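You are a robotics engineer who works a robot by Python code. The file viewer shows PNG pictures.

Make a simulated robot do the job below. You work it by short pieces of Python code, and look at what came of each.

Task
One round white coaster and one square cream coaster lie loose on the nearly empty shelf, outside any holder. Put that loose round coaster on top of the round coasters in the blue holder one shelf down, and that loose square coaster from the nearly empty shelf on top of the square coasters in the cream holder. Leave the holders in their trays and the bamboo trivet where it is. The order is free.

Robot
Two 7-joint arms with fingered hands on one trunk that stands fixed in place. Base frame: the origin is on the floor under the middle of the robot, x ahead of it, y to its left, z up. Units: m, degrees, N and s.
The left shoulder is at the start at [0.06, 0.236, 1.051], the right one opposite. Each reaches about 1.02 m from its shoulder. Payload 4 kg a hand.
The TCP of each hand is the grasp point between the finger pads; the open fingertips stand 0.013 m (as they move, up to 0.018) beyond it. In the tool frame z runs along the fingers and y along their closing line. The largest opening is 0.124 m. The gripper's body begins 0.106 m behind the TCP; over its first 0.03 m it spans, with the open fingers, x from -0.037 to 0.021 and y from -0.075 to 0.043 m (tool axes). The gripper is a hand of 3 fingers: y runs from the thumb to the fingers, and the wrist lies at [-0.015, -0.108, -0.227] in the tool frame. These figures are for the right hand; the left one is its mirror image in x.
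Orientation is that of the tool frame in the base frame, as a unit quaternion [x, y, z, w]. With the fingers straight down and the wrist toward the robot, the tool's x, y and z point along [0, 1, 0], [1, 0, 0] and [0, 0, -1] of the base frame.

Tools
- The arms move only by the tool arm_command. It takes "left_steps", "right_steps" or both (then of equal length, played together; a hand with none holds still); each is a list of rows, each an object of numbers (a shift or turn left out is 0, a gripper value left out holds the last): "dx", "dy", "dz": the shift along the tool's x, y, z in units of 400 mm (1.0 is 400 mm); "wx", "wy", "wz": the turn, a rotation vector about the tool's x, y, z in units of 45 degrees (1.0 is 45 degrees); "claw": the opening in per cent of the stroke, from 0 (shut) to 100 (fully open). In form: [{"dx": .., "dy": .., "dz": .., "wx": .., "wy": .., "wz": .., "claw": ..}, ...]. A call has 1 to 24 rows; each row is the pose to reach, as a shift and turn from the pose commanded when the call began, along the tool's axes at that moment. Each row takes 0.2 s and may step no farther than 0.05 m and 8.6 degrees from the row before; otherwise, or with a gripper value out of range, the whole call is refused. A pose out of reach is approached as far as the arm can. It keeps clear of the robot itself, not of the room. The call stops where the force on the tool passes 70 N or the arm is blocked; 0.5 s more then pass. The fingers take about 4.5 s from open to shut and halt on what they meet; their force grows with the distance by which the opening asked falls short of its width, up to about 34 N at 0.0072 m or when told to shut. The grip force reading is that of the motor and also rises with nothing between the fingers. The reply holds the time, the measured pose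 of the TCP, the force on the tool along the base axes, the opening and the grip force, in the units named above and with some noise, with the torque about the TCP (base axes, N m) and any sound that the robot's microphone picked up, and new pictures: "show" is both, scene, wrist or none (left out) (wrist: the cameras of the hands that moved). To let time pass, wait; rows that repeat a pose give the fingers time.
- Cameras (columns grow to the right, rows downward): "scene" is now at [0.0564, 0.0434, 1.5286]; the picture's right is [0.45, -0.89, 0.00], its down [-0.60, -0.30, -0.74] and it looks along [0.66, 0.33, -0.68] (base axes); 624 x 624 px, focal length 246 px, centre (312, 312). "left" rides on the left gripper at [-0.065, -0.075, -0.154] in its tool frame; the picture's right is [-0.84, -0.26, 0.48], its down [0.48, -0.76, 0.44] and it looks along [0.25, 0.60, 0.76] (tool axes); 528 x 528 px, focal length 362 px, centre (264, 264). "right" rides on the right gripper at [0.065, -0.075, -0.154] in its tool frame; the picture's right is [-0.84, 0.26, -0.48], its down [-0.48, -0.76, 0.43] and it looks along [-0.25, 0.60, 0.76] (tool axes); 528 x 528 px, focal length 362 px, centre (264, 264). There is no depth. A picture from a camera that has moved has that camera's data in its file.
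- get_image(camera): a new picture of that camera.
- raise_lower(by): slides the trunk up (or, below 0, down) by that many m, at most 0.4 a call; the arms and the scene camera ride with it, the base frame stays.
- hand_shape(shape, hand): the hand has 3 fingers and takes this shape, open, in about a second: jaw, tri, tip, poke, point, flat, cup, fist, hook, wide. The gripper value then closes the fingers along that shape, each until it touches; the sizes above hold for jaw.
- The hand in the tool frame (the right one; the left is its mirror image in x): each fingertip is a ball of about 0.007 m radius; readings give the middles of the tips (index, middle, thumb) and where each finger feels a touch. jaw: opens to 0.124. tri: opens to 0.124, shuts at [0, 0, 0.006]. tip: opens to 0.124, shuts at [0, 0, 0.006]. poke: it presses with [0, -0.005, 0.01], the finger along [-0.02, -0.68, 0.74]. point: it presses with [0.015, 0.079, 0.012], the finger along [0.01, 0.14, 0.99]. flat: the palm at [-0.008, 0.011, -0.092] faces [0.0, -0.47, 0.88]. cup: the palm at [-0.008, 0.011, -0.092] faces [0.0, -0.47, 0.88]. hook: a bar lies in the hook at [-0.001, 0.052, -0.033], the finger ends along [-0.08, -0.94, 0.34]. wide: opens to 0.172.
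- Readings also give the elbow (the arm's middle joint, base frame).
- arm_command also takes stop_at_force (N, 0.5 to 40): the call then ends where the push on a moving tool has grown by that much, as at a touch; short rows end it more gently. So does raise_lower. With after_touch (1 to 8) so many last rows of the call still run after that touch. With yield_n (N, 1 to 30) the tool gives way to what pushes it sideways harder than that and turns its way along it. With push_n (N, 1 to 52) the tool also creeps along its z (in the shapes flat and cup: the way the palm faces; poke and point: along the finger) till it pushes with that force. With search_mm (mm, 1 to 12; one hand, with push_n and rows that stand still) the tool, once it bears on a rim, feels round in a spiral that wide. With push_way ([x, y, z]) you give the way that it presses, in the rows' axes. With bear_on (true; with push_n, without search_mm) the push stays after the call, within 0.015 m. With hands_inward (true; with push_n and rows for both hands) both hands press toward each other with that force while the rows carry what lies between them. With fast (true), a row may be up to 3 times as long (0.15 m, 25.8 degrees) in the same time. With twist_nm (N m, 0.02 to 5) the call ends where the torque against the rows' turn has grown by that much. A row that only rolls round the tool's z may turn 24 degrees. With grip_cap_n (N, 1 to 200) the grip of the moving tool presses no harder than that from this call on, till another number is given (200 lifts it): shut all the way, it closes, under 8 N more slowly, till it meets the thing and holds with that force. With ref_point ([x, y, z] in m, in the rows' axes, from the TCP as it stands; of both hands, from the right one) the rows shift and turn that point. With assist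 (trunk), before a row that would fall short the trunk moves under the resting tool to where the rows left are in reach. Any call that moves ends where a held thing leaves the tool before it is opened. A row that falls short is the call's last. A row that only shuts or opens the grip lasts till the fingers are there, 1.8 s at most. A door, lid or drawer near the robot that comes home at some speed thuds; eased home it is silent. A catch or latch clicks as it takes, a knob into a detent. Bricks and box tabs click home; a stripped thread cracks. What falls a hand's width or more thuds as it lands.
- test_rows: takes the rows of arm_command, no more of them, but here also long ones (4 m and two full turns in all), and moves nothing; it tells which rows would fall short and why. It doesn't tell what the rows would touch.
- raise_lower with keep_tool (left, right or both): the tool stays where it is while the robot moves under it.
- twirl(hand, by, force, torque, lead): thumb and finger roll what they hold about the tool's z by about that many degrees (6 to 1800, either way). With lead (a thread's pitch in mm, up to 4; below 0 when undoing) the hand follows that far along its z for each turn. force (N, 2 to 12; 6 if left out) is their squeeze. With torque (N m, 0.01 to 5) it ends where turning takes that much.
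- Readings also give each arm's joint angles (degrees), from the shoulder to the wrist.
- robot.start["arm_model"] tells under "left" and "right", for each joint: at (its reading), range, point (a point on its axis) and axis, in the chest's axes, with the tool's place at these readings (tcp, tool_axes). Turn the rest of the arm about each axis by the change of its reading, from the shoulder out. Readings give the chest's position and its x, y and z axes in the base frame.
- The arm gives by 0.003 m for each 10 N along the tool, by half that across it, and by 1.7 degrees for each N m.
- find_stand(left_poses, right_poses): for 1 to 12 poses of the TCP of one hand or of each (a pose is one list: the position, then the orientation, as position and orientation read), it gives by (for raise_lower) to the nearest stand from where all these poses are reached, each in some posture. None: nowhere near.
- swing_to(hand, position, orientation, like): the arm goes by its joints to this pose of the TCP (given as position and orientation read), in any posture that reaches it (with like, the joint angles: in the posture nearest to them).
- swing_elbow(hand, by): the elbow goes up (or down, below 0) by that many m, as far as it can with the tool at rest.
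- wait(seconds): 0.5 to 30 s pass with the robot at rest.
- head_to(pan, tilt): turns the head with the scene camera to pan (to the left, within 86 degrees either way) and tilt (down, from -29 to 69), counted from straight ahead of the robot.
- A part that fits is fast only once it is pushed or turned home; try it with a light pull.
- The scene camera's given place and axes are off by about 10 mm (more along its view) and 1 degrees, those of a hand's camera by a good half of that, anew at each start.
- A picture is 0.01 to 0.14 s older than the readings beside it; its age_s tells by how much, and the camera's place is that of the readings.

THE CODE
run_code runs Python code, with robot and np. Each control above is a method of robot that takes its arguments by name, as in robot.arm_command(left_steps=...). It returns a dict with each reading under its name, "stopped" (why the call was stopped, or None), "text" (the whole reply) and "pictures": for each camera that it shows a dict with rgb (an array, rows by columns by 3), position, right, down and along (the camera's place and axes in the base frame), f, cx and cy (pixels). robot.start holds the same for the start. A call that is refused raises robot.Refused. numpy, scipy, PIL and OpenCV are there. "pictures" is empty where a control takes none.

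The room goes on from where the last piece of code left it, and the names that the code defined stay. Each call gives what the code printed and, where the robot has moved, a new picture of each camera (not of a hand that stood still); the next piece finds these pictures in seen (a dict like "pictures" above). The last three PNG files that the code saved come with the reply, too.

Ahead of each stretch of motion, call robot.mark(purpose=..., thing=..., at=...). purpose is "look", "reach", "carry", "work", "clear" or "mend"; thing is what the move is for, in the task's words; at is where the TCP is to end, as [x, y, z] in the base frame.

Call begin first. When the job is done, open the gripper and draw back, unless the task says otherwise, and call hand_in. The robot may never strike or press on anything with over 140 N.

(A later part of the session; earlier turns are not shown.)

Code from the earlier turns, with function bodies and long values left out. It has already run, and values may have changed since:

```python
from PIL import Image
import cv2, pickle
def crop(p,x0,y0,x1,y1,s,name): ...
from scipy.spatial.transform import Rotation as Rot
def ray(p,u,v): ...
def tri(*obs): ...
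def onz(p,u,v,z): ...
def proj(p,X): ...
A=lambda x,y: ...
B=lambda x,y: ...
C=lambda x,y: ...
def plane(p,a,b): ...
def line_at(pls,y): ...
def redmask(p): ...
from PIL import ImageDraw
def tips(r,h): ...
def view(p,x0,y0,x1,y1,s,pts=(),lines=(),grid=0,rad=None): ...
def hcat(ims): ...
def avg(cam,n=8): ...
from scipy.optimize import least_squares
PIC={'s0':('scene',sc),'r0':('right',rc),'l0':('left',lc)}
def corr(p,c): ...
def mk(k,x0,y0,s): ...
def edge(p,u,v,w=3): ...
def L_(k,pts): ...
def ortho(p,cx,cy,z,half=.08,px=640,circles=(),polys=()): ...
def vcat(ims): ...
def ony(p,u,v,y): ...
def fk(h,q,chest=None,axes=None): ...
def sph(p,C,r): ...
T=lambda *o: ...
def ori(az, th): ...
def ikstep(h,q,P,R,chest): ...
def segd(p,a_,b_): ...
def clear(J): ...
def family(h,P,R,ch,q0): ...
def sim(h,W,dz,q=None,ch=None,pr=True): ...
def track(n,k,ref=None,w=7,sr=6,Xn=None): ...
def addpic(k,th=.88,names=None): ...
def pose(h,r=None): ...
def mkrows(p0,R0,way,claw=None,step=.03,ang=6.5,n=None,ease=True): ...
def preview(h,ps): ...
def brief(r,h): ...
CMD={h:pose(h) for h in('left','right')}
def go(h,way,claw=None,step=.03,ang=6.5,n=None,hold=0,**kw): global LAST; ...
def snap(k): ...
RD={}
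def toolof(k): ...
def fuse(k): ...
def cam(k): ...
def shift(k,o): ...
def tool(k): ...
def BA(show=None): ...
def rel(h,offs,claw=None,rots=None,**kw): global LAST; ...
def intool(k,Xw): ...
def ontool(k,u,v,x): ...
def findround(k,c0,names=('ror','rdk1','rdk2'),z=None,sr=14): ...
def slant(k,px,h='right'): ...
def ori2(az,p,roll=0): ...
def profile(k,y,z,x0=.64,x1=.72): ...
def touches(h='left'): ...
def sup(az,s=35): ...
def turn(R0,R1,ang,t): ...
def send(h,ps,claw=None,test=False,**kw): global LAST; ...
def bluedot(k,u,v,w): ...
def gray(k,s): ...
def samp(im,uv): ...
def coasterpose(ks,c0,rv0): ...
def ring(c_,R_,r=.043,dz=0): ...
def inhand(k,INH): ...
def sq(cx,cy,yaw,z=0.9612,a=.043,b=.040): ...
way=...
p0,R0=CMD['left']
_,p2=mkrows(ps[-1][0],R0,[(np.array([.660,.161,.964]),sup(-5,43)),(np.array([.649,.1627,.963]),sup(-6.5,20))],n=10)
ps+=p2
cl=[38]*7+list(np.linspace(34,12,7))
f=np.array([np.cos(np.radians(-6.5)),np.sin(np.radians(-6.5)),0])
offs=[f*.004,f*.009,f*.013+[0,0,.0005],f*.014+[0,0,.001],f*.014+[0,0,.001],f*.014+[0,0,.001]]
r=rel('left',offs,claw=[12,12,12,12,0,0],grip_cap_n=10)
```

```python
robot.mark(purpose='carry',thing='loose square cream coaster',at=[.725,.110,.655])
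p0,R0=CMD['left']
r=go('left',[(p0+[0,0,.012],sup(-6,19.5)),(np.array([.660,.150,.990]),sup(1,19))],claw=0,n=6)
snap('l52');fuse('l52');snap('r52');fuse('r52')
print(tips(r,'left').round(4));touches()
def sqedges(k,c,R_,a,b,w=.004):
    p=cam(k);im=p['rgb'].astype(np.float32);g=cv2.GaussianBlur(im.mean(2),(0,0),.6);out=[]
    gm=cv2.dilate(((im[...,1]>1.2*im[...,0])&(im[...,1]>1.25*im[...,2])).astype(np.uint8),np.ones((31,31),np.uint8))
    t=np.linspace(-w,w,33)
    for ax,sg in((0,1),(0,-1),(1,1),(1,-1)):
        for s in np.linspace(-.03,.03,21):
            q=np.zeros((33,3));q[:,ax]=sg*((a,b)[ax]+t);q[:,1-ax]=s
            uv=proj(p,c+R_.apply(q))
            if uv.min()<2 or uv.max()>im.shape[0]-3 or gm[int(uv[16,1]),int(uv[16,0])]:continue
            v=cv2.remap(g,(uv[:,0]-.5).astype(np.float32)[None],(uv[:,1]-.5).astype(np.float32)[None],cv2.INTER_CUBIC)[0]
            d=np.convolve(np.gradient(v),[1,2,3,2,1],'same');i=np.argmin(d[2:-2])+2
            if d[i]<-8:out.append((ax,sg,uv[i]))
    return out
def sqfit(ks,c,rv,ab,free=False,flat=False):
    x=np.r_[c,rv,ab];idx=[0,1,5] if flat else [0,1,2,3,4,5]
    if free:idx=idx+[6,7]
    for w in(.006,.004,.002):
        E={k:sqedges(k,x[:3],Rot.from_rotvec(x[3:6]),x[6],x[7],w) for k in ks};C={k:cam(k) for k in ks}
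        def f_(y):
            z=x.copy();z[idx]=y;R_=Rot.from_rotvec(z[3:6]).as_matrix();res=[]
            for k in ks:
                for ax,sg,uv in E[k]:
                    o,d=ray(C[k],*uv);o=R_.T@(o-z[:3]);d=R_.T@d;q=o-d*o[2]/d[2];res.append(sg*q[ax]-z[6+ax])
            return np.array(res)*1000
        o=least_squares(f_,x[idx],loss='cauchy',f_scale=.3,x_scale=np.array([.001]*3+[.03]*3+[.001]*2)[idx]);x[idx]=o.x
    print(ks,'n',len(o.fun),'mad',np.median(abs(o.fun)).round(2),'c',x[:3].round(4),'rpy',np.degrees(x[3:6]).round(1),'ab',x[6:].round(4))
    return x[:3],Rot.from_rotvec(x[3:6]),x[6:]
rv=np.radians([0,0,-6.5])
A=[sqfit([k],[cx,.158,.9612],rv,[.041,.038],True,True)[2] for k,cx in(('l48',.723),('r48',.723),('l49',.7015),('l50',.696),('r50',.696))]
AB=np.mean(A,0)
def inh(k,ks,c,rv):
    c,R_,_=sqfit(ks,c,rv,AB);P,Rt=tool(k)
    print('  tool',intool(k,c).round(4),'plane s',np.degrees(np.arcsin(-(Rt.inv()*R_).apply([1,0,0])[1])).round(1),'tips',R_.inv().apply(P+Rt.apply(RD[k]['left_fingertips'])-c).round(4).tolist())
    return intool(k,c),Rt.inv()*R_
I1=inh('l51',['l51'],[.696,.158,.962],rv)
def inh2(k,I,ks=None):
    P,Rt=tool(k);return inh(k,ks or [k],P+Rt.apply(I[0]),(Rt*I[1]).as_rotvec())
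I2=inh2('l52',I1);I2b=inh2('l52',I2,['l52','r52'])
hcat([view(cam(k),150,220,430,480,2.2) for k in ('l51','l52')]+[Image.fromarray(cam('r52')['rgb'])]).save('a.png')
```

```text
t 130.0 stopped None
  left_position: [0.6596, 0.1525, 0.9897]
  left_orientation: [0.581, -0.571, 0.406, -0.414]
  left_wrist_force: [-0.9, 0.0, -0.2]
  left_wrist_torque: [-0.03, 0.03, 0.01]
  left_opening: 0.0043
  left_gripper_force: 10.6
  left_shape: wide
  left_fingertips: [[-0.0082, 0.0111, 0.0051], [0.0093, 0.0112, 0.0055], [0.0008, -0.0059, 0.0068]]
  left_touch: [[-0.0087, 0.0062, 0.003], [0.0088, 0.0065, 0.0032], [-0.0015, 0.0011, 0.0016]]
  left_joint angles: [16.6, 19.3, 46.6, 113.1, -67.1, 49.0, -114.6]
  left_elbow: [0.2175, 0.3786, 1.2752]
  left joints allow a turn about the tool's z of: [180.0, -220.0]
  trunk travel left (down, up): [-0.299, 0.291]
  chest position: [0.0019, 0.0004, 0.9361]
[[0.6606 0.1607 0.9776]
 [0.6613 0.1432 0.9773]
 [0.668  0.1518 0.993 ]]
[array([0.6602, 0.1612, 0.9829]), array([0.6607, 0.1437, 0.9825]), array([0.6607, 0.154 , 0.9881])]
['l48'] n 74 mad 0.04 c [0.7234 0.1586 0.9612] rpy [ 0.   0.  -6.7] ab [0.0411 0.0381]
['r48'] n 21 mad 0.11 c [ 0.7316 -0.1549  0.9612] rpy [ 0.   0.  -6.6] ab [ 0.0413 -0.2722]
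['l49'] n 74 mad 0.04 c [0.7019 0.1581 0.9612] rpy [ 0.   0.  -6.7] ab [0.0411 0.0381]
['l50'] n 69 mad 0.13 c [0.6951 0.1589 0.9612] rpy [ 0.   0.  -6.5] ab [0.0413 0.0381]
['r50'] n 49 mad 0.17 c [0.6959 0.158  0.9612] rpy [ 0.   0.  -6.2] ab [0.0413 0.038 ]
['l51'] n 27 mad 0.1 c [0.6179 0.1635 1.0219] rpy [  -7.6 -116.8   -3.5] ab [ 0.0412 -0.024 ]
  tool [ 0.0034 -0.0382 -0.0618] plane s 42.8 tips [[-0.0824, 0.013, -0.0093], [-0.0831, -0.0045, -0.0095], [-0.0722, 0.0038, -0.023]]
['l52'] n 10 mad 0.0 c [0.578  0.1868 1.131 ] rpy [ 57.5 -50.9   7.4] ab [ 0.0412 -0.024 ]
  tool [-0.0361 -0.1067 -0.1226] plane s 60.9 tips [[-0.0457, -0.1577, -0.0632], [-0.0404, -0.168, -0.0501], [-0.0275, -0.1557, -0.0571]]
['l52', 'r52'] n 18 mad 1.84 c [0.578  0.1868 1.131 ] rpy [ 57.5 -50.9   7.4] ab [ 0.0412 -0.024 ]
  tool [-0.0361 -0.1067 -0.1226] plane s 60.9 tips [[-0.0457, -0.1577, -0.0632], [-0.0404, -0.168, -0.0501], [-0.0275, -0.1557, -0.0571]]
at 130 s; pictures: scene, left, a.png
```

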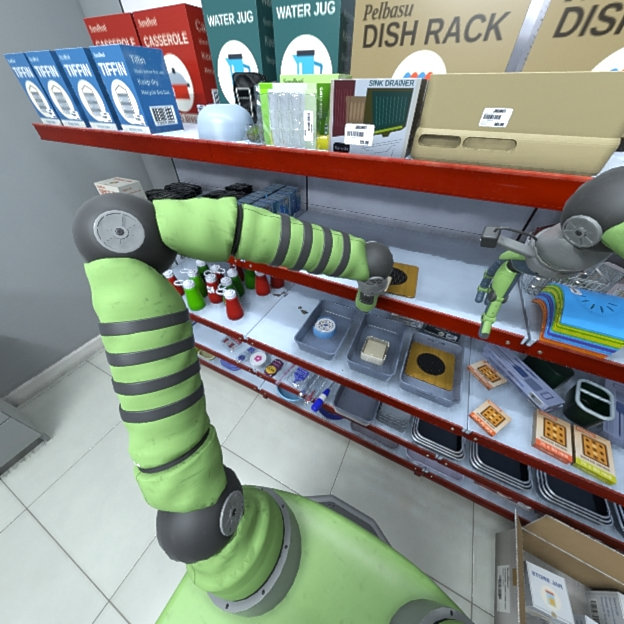

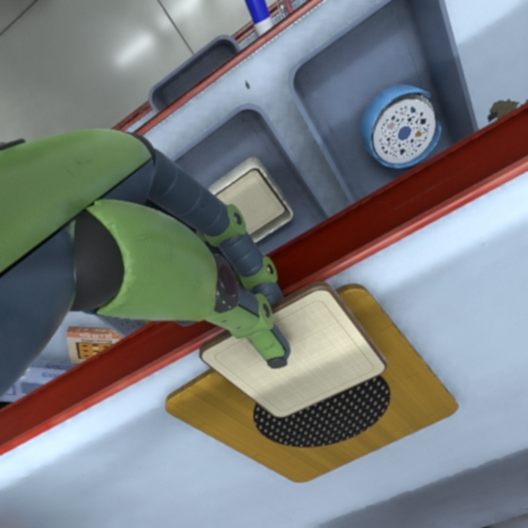

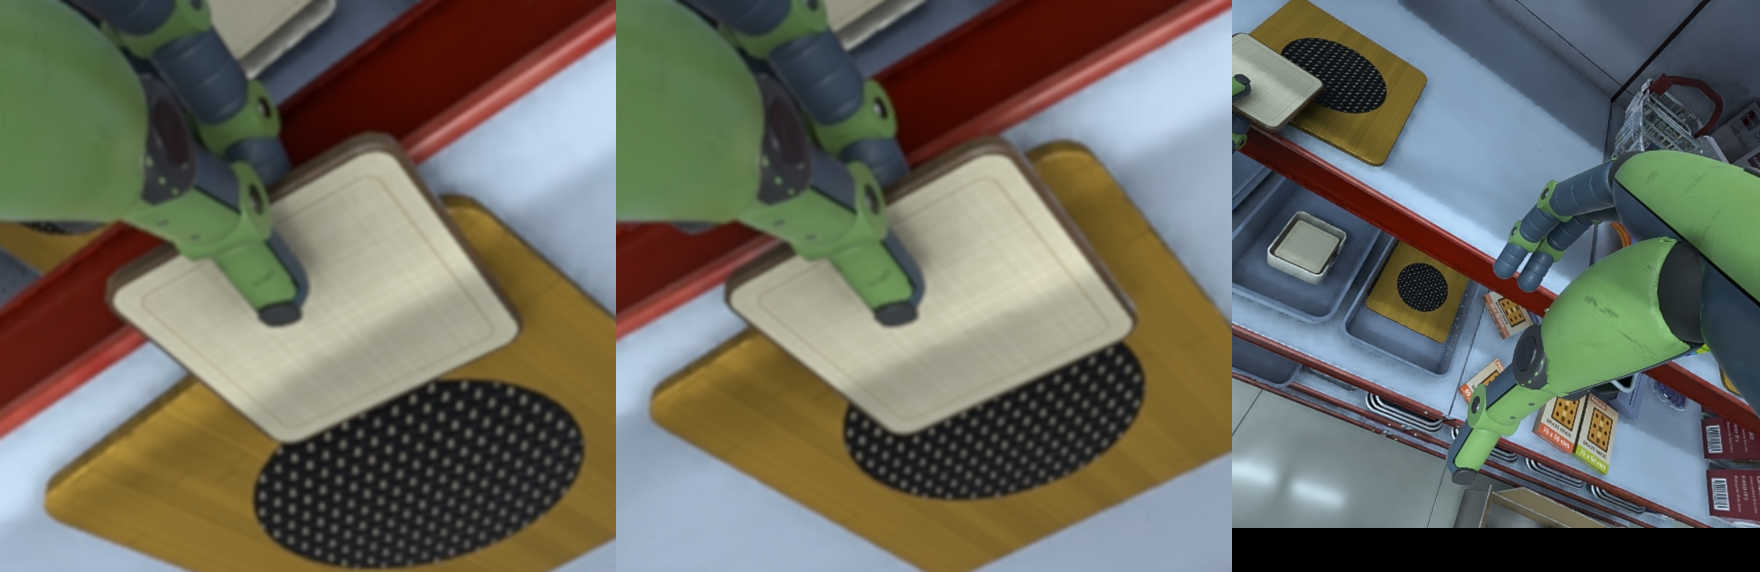

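```python
AB=np.array([.0412,.0381])
I1=inh('l51',['l51'],[.696,.158,.962],rv)
I2=inh2('l52',I1);I2b=inh2('l52',I2,['l52','r52'])
ks=['l25','l40','l45','l46','r40','r45','r52','l41']
ims=[ortho(cam(k),.757,.111,.62,half=.08,px=440,polys=[sq(.757,.111,2,a=.0412,b=.0381)]) for k in ks]
vcat([hcat(ims[:4]),hcat(ims[4:])]).save('a.png')
for k in ks:print(k,np.round(cam(k)['position'],3))
```

```text
['l51'] n 70 mad 0.09 c [0.6965 0.1592 0.9619] rpy [-0.2  0.6 -6.3] ab [0.0412 0.0381]
  tool [-0.0011 -0.0089  0.0326] plane s 19.5 tips [[-0.0326, 0.0073, -0.0097], [-0.0323, -0.0102, -0.01], [-0.0254, -0.0018, 0.0057]]
['l52'] n 70 mad 0.11 c [0.6924 0.1542 0.9875] rpy [1.4 1.6 1.3] ab [0.0412 0.0381]
  tool [-0.0014 -0.0086  0.0321] plane s 17.7 tips [[-0.0316, 0.0068, -0.0108], [-0.0314, -0.0107, -0.0106], [-0.0249, -0.0019, 0.0051]]
['l52', 'r52'] n 101 mad 0.19 c [0.6933 0.1539 0.9867] rpy [1.1 1.3 1.3] ab [0.0412 0.0381]
  tool [-0.001  -0.0082  0.0332] plane s 17.9 tips [[-0.0326, 0.0072, -0.0098], [-0.0324, -0.0103, -0.0098], [-0.0258, -0.0016, 0.006]]
l25 [0.576 0.115 1.093]
l40 [0.458 0.351 0.858]
l45 [0.554 0.235 0.892]
l46 [0.554 0.234 1.151]
r40 [ 0.436 -0.016  0.997]
r45 [ 0.435 -0.016  0.996]
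r52 [ 0.437 -0.016  1.256]
l41 [0.644 0.375 0.827]
at 130 s; pictures: a.png
```

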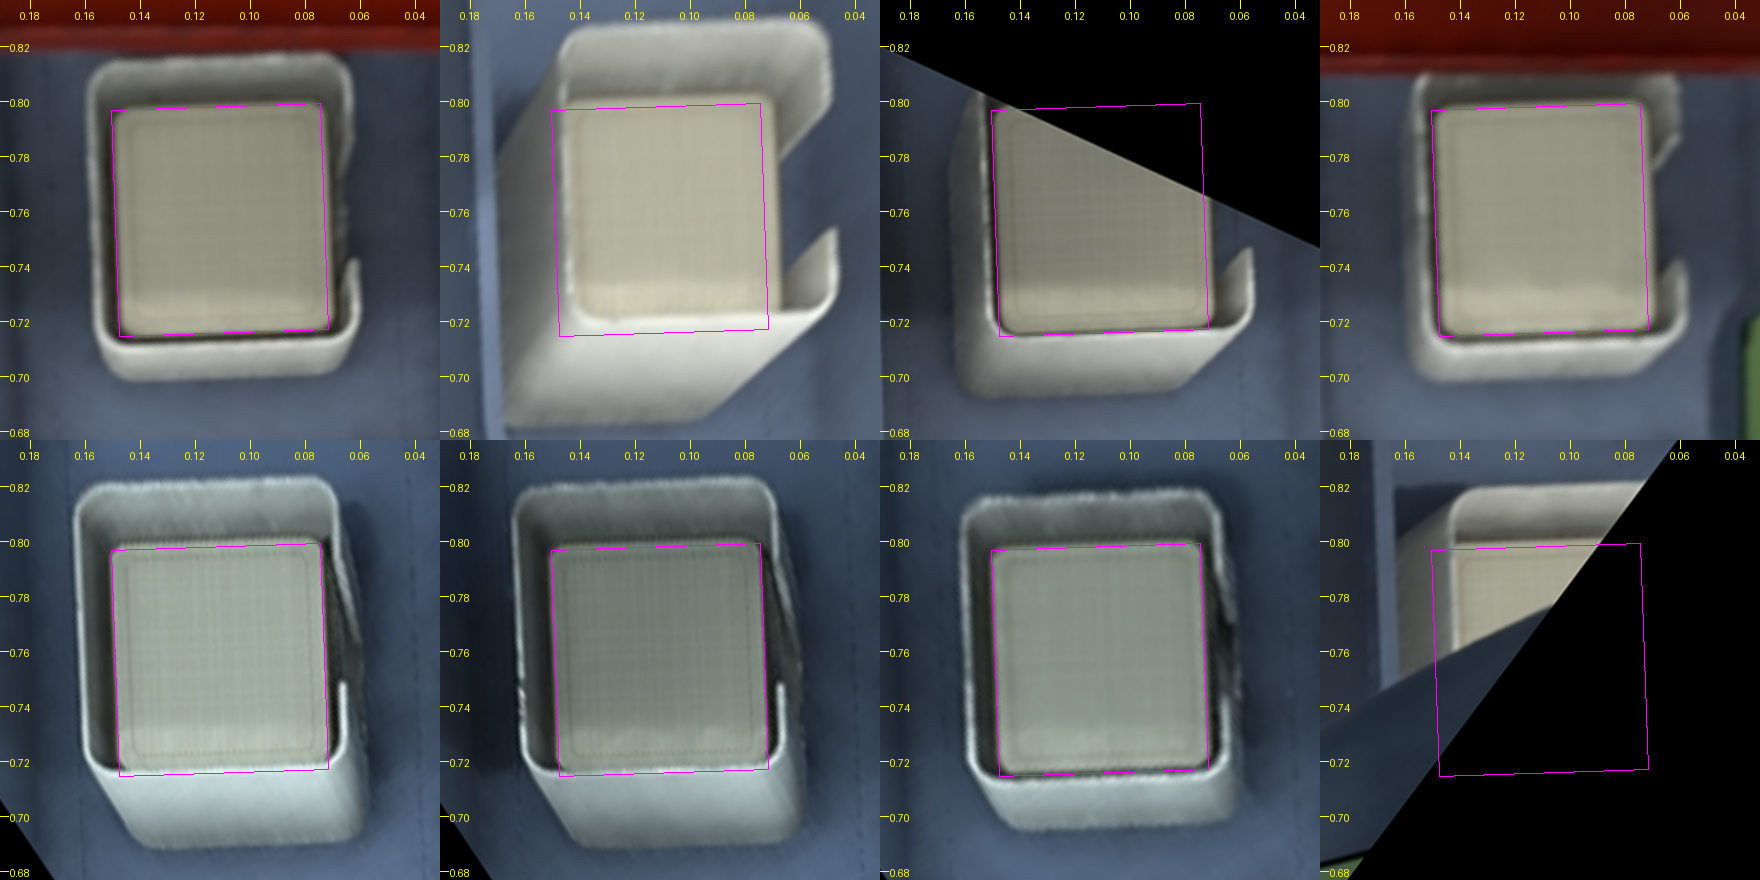

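```python
r=go('left',[(np.array([.615,.128,.992]),sup(2,21)),(np.array([.572,.104,.985]),sup(2,23))],claw=0,n=7)
snap('l53');fuse('l53');I3=inh2('l53',I2)
if np.linalg.norm(I3[0]-I2[0])<.003:
    r=robot.raise_lower(by=-.272);LAST=r;brief(r,'left')
    for k in('l54','r54'):snap(k);fuse(k)
    CMD['left']=tool('l54');I4=inh2('l54',I3)
    ks=['l25','l40','l45','l46','r40','r52','l54','r54']
    ims=[ortho(cam(k),.757,.111,.636,half=.08,px=440,polys=[sq(.758,.110,2,a=.0525,b=.0495)]) for k in ks]
    vcat([hcat(ims[:4]),hcat(ims[4:])]).save('a.png')
    ims=[ortho(cam(k),.66,.111,.648,half=.08,px=440) for k in ks]
    vcat([hcat(ims[:4]),hcat(ims[4:])]).save('b.png')
```

```text
t 132.0 stopped None
  left_position: [0.5726, 0.105, 0.9864]
  left_orientation: [0.6, -0.58, 0.383, -0.397]
  left_wrist_force: [0.3, -0.5, -0.2]
  left_wrist_torque: [0.0, 0.02, 0.0]
  left_opening: 0.0043
  left_gripper_force: 10.7
  left_shape: wide
  left_fingertips: [[-0.0082, 0.0111, 0.0051], [0.0093, 0.0112, 0.0055], [0.0008, -0.0059, 0.0068]]
  left_touch: [[-0.0086, 0.0068, 0.0029], [0.0092, 0.0055, 0.0031], [-0.0004, 0.001, 0.0025]]
  left_joint angles: [11.4, 14.3, 49.8, 121.3, -60.8, 52.8, -106.8]
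  left_elbow: [0.1835, 0.3638, 1.2972]
  left joints allow a turn about the tool's z of: [130.0, -120.0]
  trunk travel left (down, up): [-0.299, 0.291]
  chest position: [0.0018, 0.0004, 0.9361]
['l53'] n 70 mad 0.09 c [0.6048 0.1078 0.9816] rpy [0.8 5.9 2.1] ab [0.0412 0.0381]
  tool [-0.0017 -0.0086  0.0313] plane s 17.2 tips [[-0.0309, 0.0064, -0.0112], [-0.0306, -0.0111, -0.0111], [-0.0243, -0.0024, 0.0047]]
t 135.9 stopped None
  left_position: [0.5725, 0.1041, 0.7143]
  left_orientation: [0.601, -0.579, 0.382, -0.396]
  left_wrist_force: [-0.2, -0.6, 0.1]
  left_wrist_torque: [0.0, 0.03, 0.02]
  left_opening: 0.005
  left_gripper_force: 9.9
  left_shape: wide
  left_fingertips: [[-0.0082, 0.0111, 0.0051], [0.008, 0.0113, 0.0041], [-0.0009, -0.0061, 0.0069]]
  left_touch: [[-0.0081, 0.0061, 0.0027], [0.008, 0.0058, 0.0029], [-0.0008, 0.0017, 0.0017]]
  left_joint angles: [12.7, 14.6, 51.5, 121.2, -61.0, 53.3, -106.7]
  left_elbow: [0.1918, 0.3633, 1.0202]
  trunk travel left (down, up): [-0.027, 0.563]
  chest position: [0.0014, 0.0005, 0.6635]
['l54'] n 70 mad 0.09 c [0.6061 0.1069 0.7073] rpy [-2.3  6.5  2.2] ab [0.0412 0.0381]
  tool [-0.0013 -0.0072  0.0341] plane s 16.7 tips [[-0.0331, 0.0072, -0.009], [-0.0341, -0.009, -0.0095], [-0.0264, -0.0007, 0.0067]]
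at 136 s; pictures: scene, right, left, a.png, b.png
```

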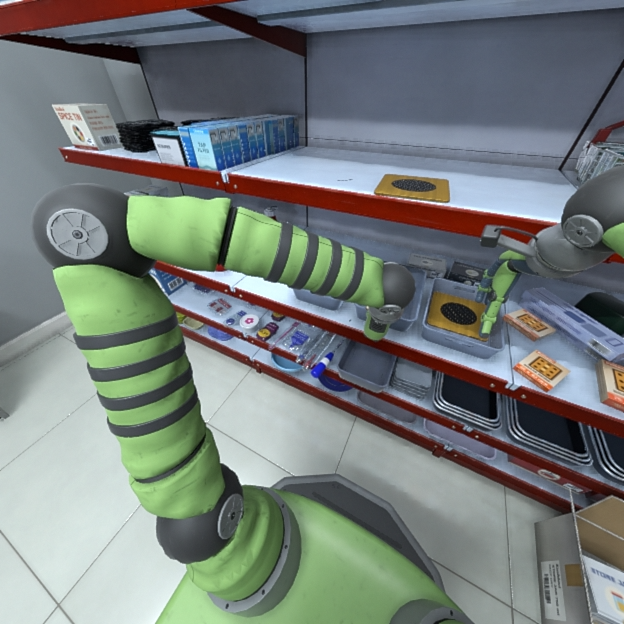

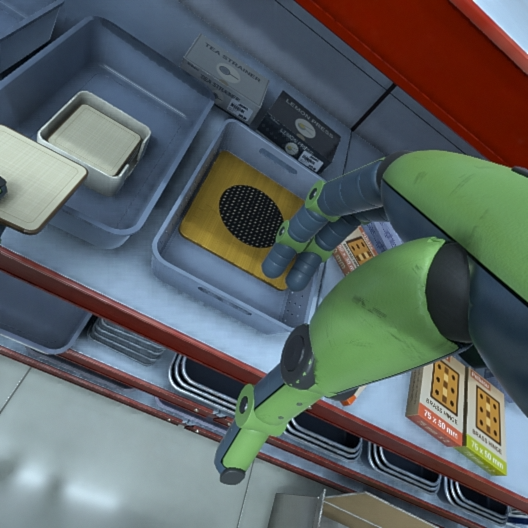

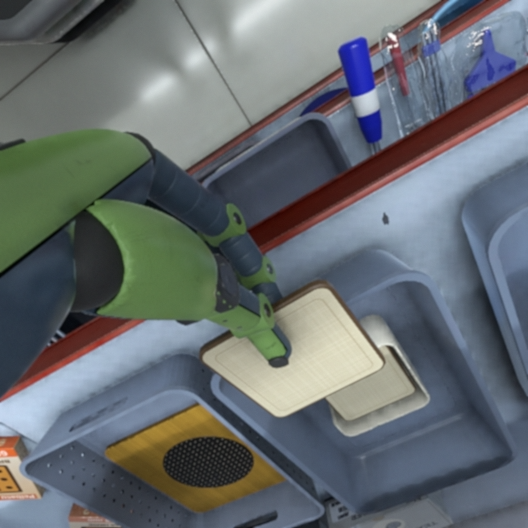

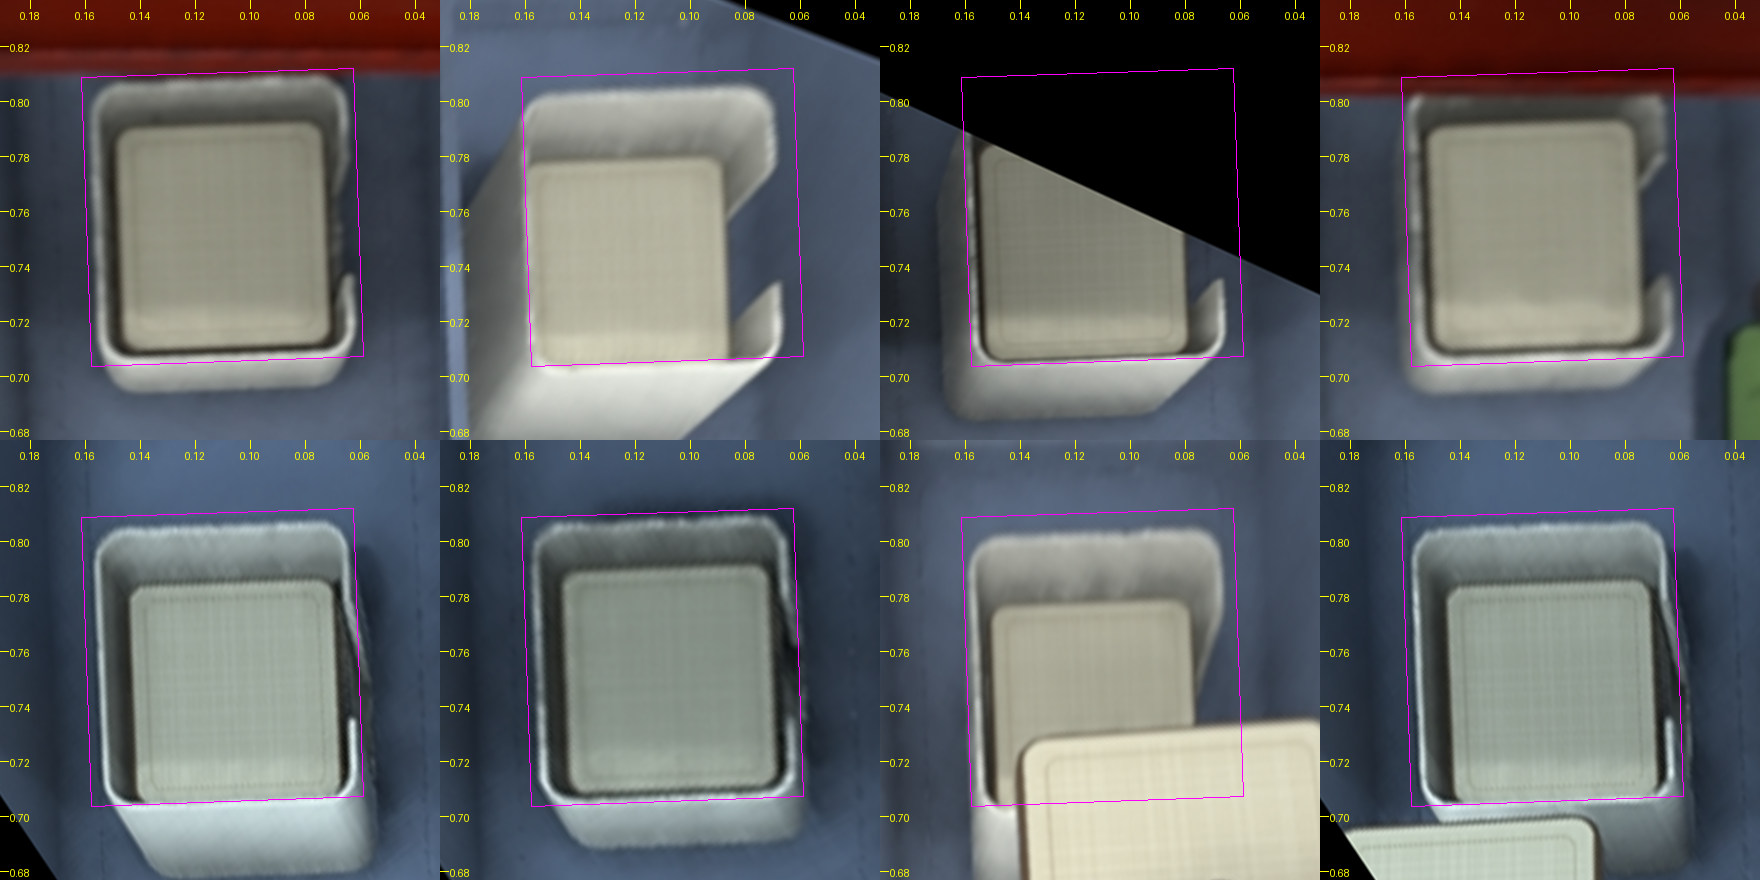

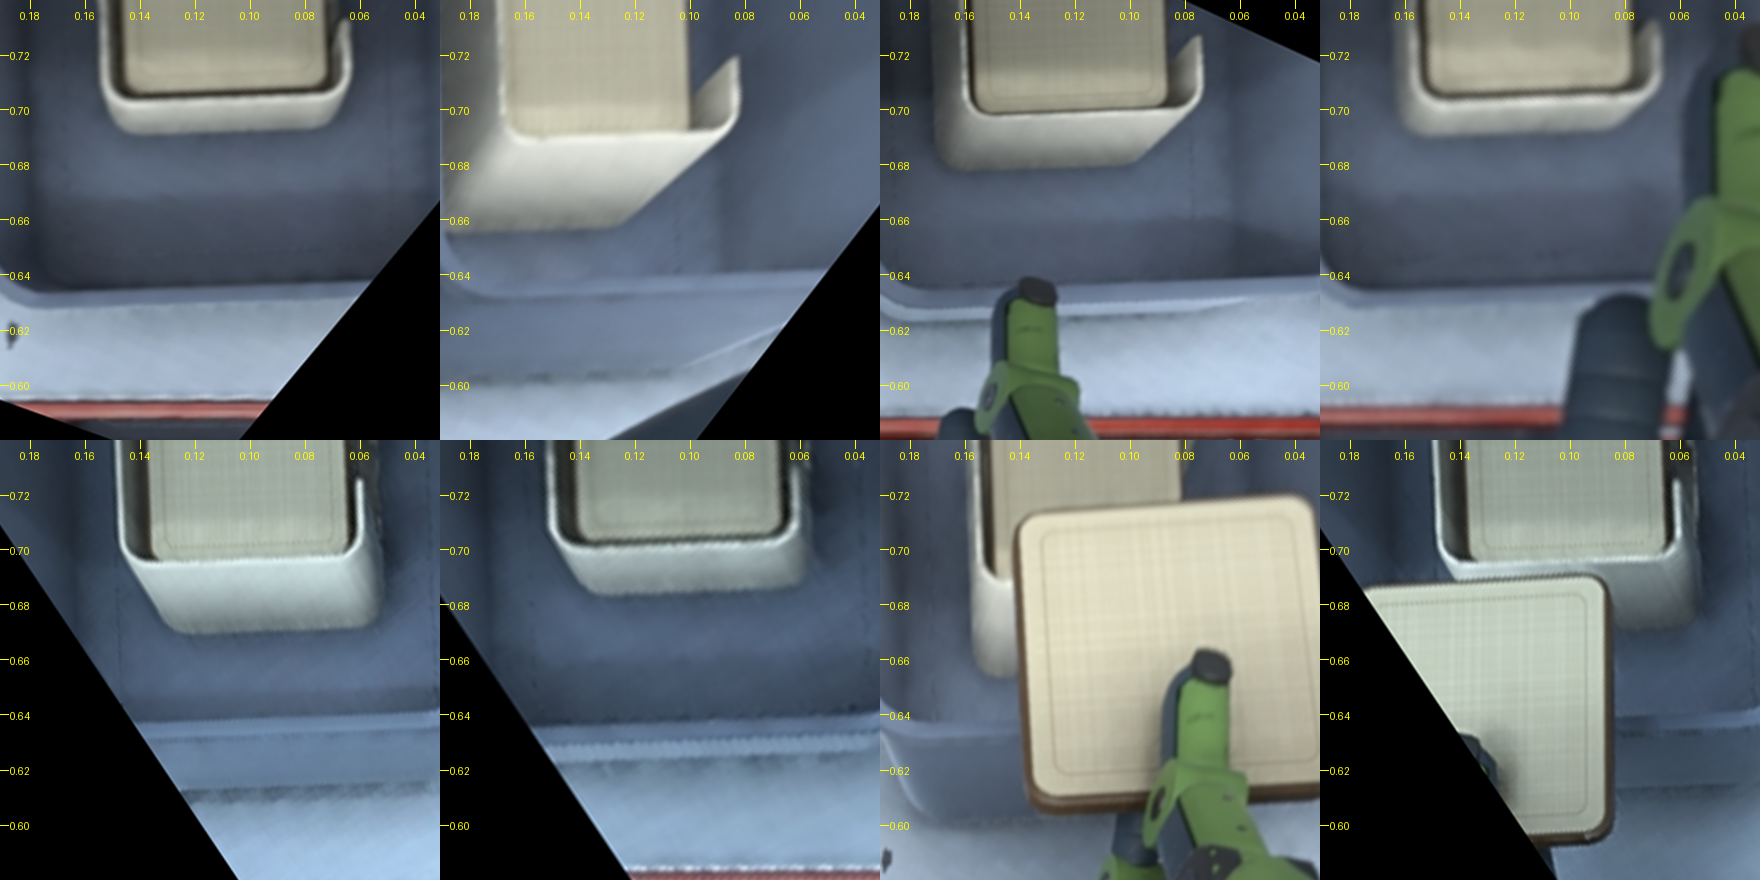

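```python
k='l54';P,Rt=tool(k);p=cam(k)
def side(k,kt,xp,px=700):
    P,Rt=tool(kt);p=cam(k)
    zz=np.linspace(-.12,.03,px);yy=np.linspace(-.06,.09,px);Z,Y=np.meshgrid(zz,yy)
    uv=proj(p,P+Rt.apply(np.stack([np.full_like(Z,xp),Y,Z],-1).reshape(-1,3)).reshape(px,px,3)).astype(np.float32)-.5
    im=Image.fromarray(cv2.remap(p['rgb'],uv[...,0],uv[...,1],cv2.INTER_CUBIC));d=ImageDraw.Draw(im)
    for z in np.arange(-.12,.031,.01):u=(z+.12)/.15*px;d.line([(u,0),(u,px)],fill=(90,90,0));d.text((u+2,2),'%d'%round(z*1000),fill='yellow')
    for y in np.arange(-.06,.091,.01):v=(y+.06)/.15*px;d.line([(0,v),(px,v)],fill=(90,90,0));d.text((2,v+2),'%d'%round(y*1000),fill='yellow')
    return im
hcat([side('l54','l54',-.009),side('l54','l54',-.018)]).save('a.png')
print([k for k in PIC if k[0] in 'rs' and k[1:].isdigit() and int(k[1:])>30])
hcat([side('l45','l45',-.009),side('l45','l45',-.018)]).save('b.png')
```

```text
['r32', 's32', 'r34', 'r35', 'r40', 's40', 's41', 's42', 's43', 's44', 'r45', 's45', 'r46', 'r47', 'r48', 's48', 'r49', 'r50', 'r51', 'r52', 'r54']
at 136 s; pictures: a.png, b.png
```

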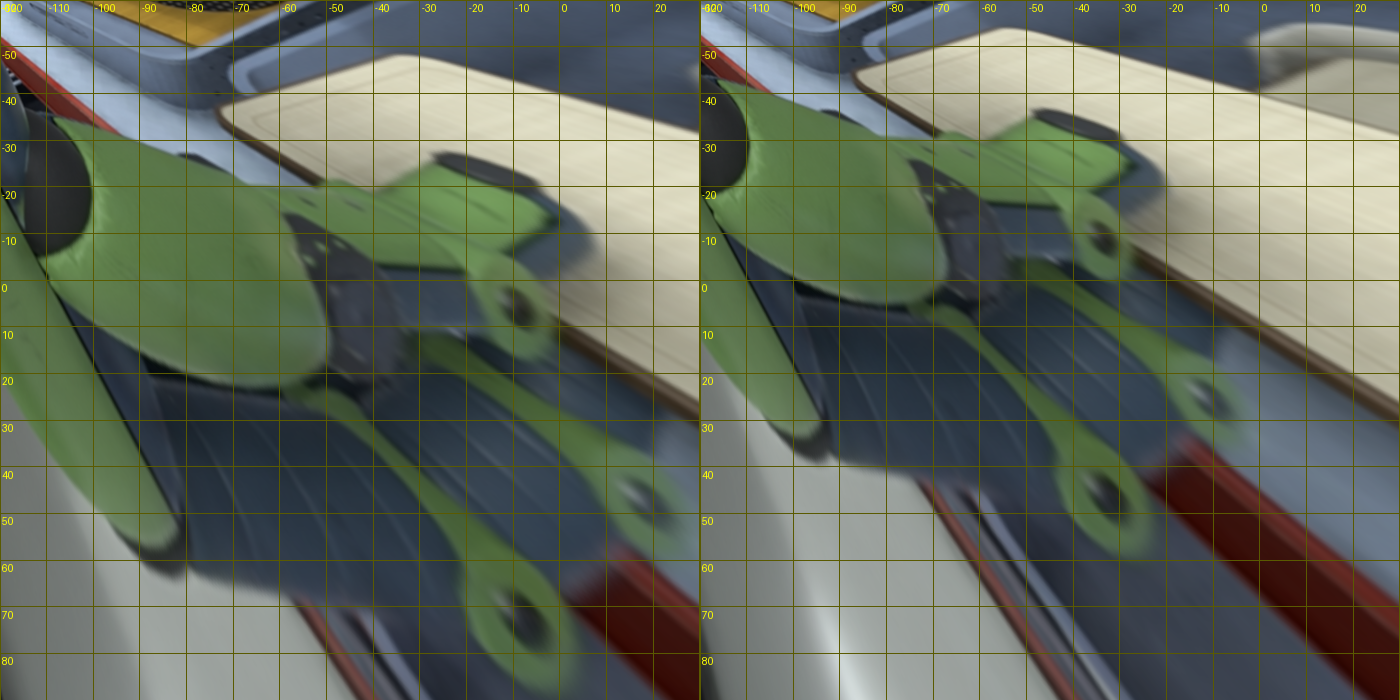

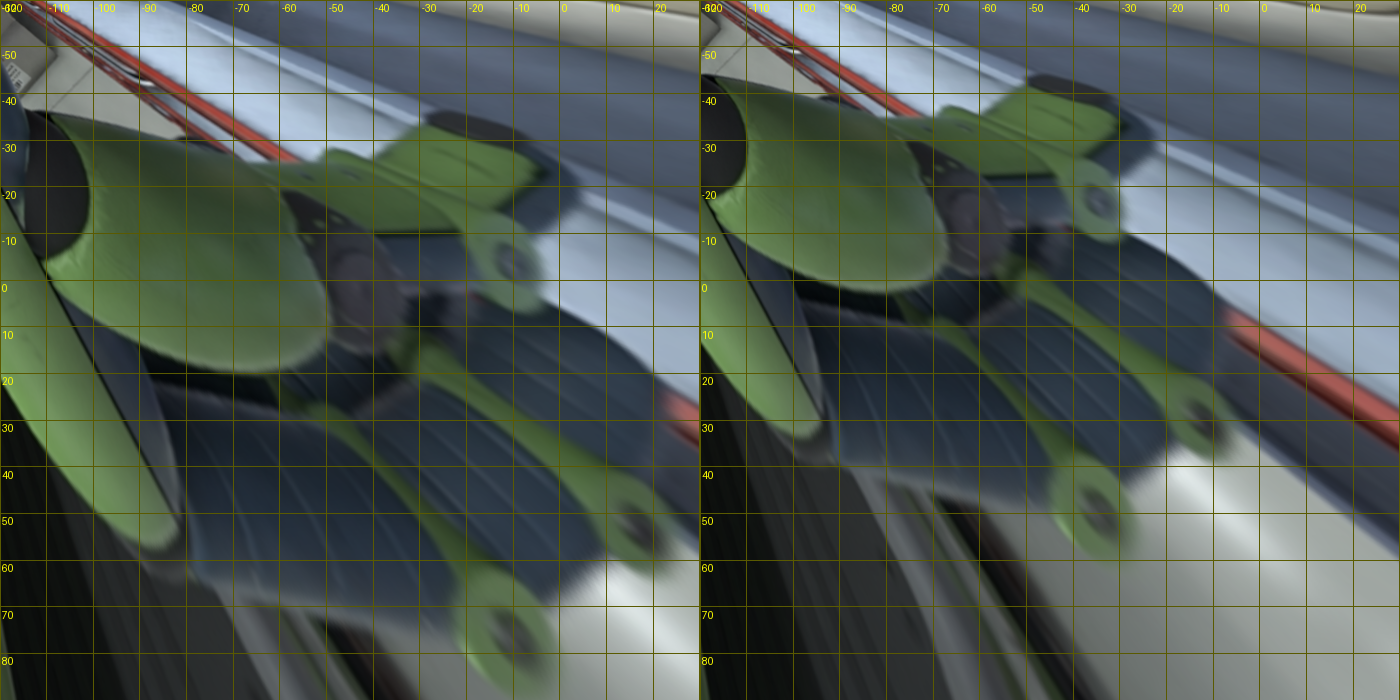

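```python
way=[(np.array([.66,.106,.706]),sup(2,27)),(np.array([.708,.107,.694]),sup(2,31.5)),(np.array([.728,.1075,.675]),sup(2,34))]
preview('left',mkrows(*CMD['left'],way,n=10)[1])
r=go('left',way,claw=0,n=10)
for k in('l55','r55'):snap(k);fuse(k)
I5=inh2('l55',I2);I5b=inh2('l55',I5,['l55','r55'])
HC=np.array([.758,.110,.634])
def plate(k,I,dz=0):
    P,Rt=tool(k);return P+Rt.apply(I[0]+I[1].apply(sq(0,0,0,dz)))
pl=plate('l55',I5);print(pl.round(4))
hcat([ortho(cam(k),.757,.111,.634,half=.08,px=700,polys=[sq(.758,.110,2,a=.0507,b=.0472),pl]) for k in ('l55','r55')]).save('a.png')
```

```text
[0.615 0.105 0.712] [  12.   21.   50.  114.  -62.   56. -110.] wr [0.454 0.084 0.904] cam [0.504 0.166 0.844] kn [0.545 0.103 0.656] 0.199
[0.675 0.106 0.704] [  10.   30.   48.  102.  -62.   62. -117.] wr [0.526 0.086 0.905] cam [0.572 0.168 0.842] kn [0.602 0.104 0.652] 0.135
[0.721 0.107 0.684] [   9.   38.   46.   90.  -60.   67. -124.] wr [0.59  0.088 0.897] cam [0.63  0.169 0.831] kn [0.644 0.105 0.638] 0.083
[0.728 0.108 0.675] [   8.   39.   46.   89.  -60.   68. -125.] wr [0.601 0.088 0.891] cam [0.64  0.169 0.823] kn [0.65  0.105 0.631] 0.076
t 138.3 stopped None
  left_position: [0.7319, 0.1068, 0.6753]
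  left_orientation: [0.634, -0.612, 0.327, -0.341]
  left_wrist_force: [0.8, 0.5, -0.9]
  left_wrist_torque: [0.01, 0.05, 0.0]
  left_opening: 0.005
  left_gripper_force: 10.2
  left_shape: wide
  left_fingertips: [[-0.0082, 0.0111, 0.0051], [0.008, 0.0113, 0.0041], [-0.0009, -0.0061, 0.0069]]
  left_touch: [[-0.0083, 0.0062, 0.0029], [0.0079, 0.0062, 0.0018], [-0.0012, 0.0022, 0.0018]]
  left_joint angles: [7.5, 38.8, 44.3, 88.7, -59.9, 66.9, -125.3]
  left_elbow: [0.3316, 0.3449, 0.9351]
  left joints allow a turn about the tool's z of: [100.0, -360.0]
  trunk travel left (down, up): [-0.027, 0.563]
  chest position: [0.0018, 0.0005, 0.6635]
['l55'] n 70 mad 0.08 c [0.7628 0.1099 0.6631] rpy [-1.4 17.2  2.2] ab [0.0412 0.0381]
  tool [-0.0015 -0.0076  0.033 ] plane s 16.4 tips [[-0.032, 0.0069, -0.0099], [-0.033, -0.0093, -0.0101], [-0.0254, -0.0007, 0.006]]
['l55', 'r55'] n 95 mad 0.25 c [0.7618 0.1106 0.6648] rpy [-1.1 17.6  2.7] ab [0.0412 0.0381]
  tool [-0.0022 -0.0083  0.0312] plane s 16.0 tips [[-0.0304, 0.0065, -0.0114], [-0.0316, -0.0097, -0.0116], [-0.024, -0.0011, 0.0045]]
[[0.8022 0.1514 0.6497]
 [0.8056 0.0715 0.6511]
 [0.7235 0.0685 0.6766]
 [0.7201 0.1484 0.6751]
 [0.8022 0.1514 0.6497]]
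at 138 s; pictures: scene, left, a.png
```

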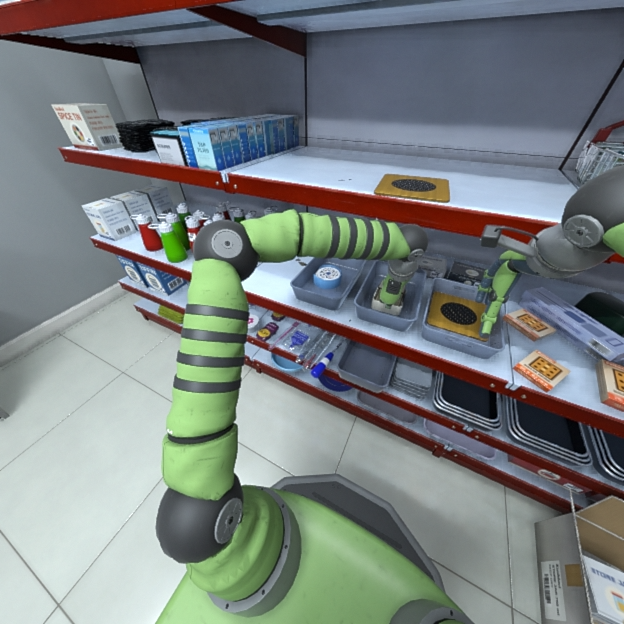

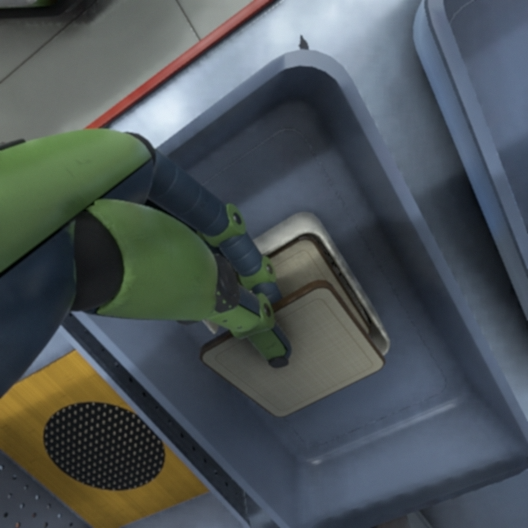

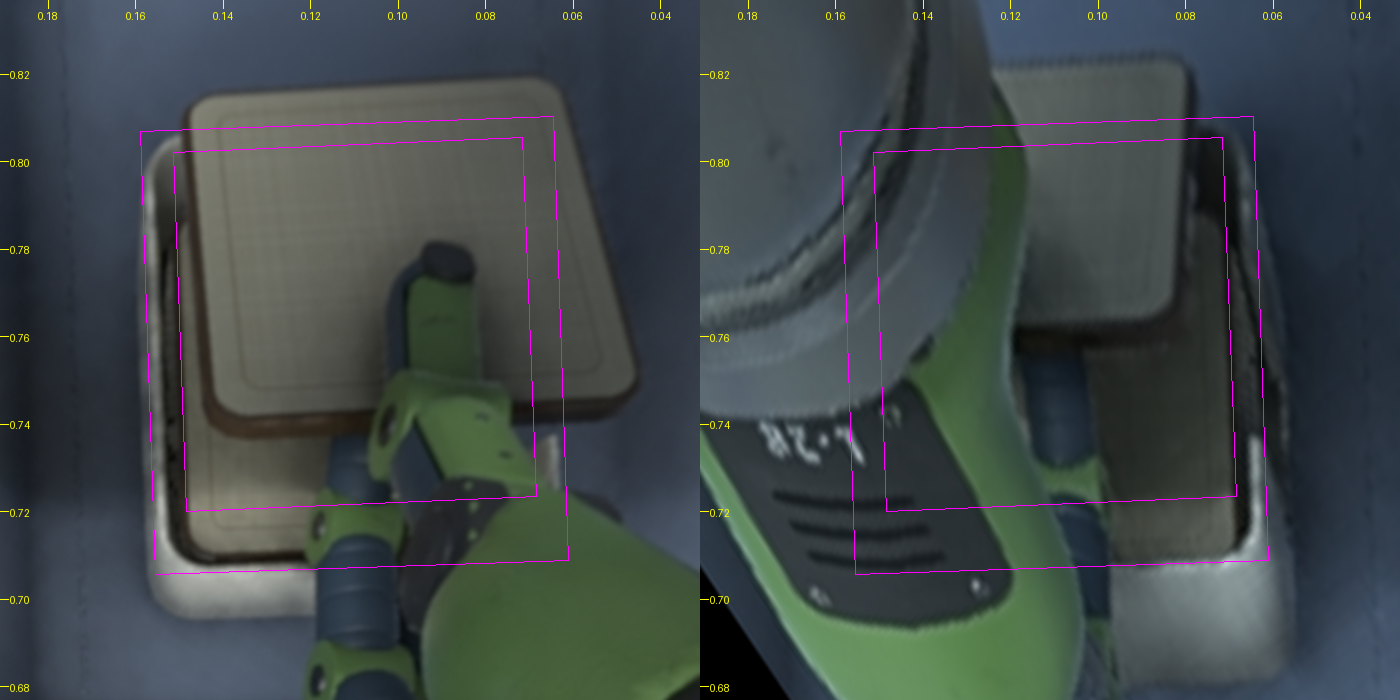

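```python
f=np.array([np.cos(np.radians(2)),np.sin(np.radians(2)),0]);lat=np.array([-f[1],f[0],0]);up=np.array([0,0,1.])
ts=np.linspace(0,1,6)[1:]
r=rel('left',[(-.0015*f-.0155*up)*t for t in ts],rots=[lat*3*t for t in ts],claw=0,stop_at_force=2)
for k in('l56','r56'):snap(k);fuse(k)
I6=inh2('l56',I5);I6b=inh2('l56',I6,['l56','r56'])
pl=plate('l56',I6);print(pl.round(4));print(tips(r,'left').round(4));touches()
print(min(clear(fk('left',r['left_joint angles'],np.array(r['chest position']))[0])))
hcat([ortho(cam(k),.757,.111,.634,half=.08,px=700,polys=[sq(.758,.110,2,a=.0507,b=.0472),pl]) for k in ('l56','r56')]).save('a.png')
```

```text
t 140.0 stopped stopped in row 5 (left hand): the force on the tool changed by as much as was asked; the commanded pose now lies on the row's line, as far along as the tool got
  left_position: [0.7282, 0.1081, 0.6637]
  left_orientation: [0.641, -0.62, 0.312, -0.327]
  left_wrist_force: [-1.3, 0.2, 1.3]
  left_wrist_torque: [-0.04, 0.02, -0.02]
  left_opening: 0.0048
  left_gripper_force: 9.8
  left_shape: wide
  left_fingertips: [[-0.0082, 0.0111, 0.0051], [0.0087, 0.0105, 0.0046], [-0.0009, -0.0061, 0.0069]]
  left_touch: [[-0.0083, 0.0071, 0.0029], [0.0092, 0.0062, 0.0034], [-0.0008, 0.0019, 0.0017]]
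  left_joint angles: [8.0, 40.5, 45.2, 87.6, -59.1, 69.1, -126.2]
  left_elbow: [0.3422, 0.3437, 0.9284]
  left joints allow a turn about the tool's z of: [90.0, -360.0]
  trunk travel left (down, up): [-0.027, 0.563]
  chest position: [0.0017, 0.0005, 0.6632]
  stopped in row 5 (left hand): the force on the tool changed by as much as was asked; the commanded pose now lies on the row's line, as far along as the tool got
['l56'] n 69 mad 0.09 c [0.7592 0.1104 0.6496] rpy [-3.  19.8  3.1] ab [0.0412 0.0381]
  tool [-0.0016 -0.0075  0.0335] plane s 16.4 tips [[-0.0325, 0.0074, -0.0094], [-0.0329, -0.0096, -0.0096], [-0.0259, -0.0008, 0.0061]]
['l56', 'r56'] n 99 mad 0.13 c [0.7596 0.1103 0.6491] rpy [-3.2 19.7  3.1] ab [0.0412 0.0381]
  tool [-0.0015 -0.0073  0.0341] plane s 16.5 tips [[-0.033, 0.0075, -0.009], [-0.0334, -0.0094, -0.0092], [-0.0264, -0.0008, 0.0065]]
[[0.7972 0.1522 0.6333]
 [0.8021 0.0724 0.6367]
 [0.7213 0.0687 0.6659]
 [0.7164 0.1485 0.6625]
 [0.7972 0.1522 0.6333]]
[[0.7255 0.1163 0.6518]
 [0.726  0.0994 0.6525]
 [0.7373 0.1093 0.6645]]
[array([0.726 , 0.1164, 0.6563]), array([0.7276, 0.0989, 0.6566]), array([0.7284, 0.1089, 0.6612])]
0.071
at 140 s; pictures: scene, left, a.png
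```

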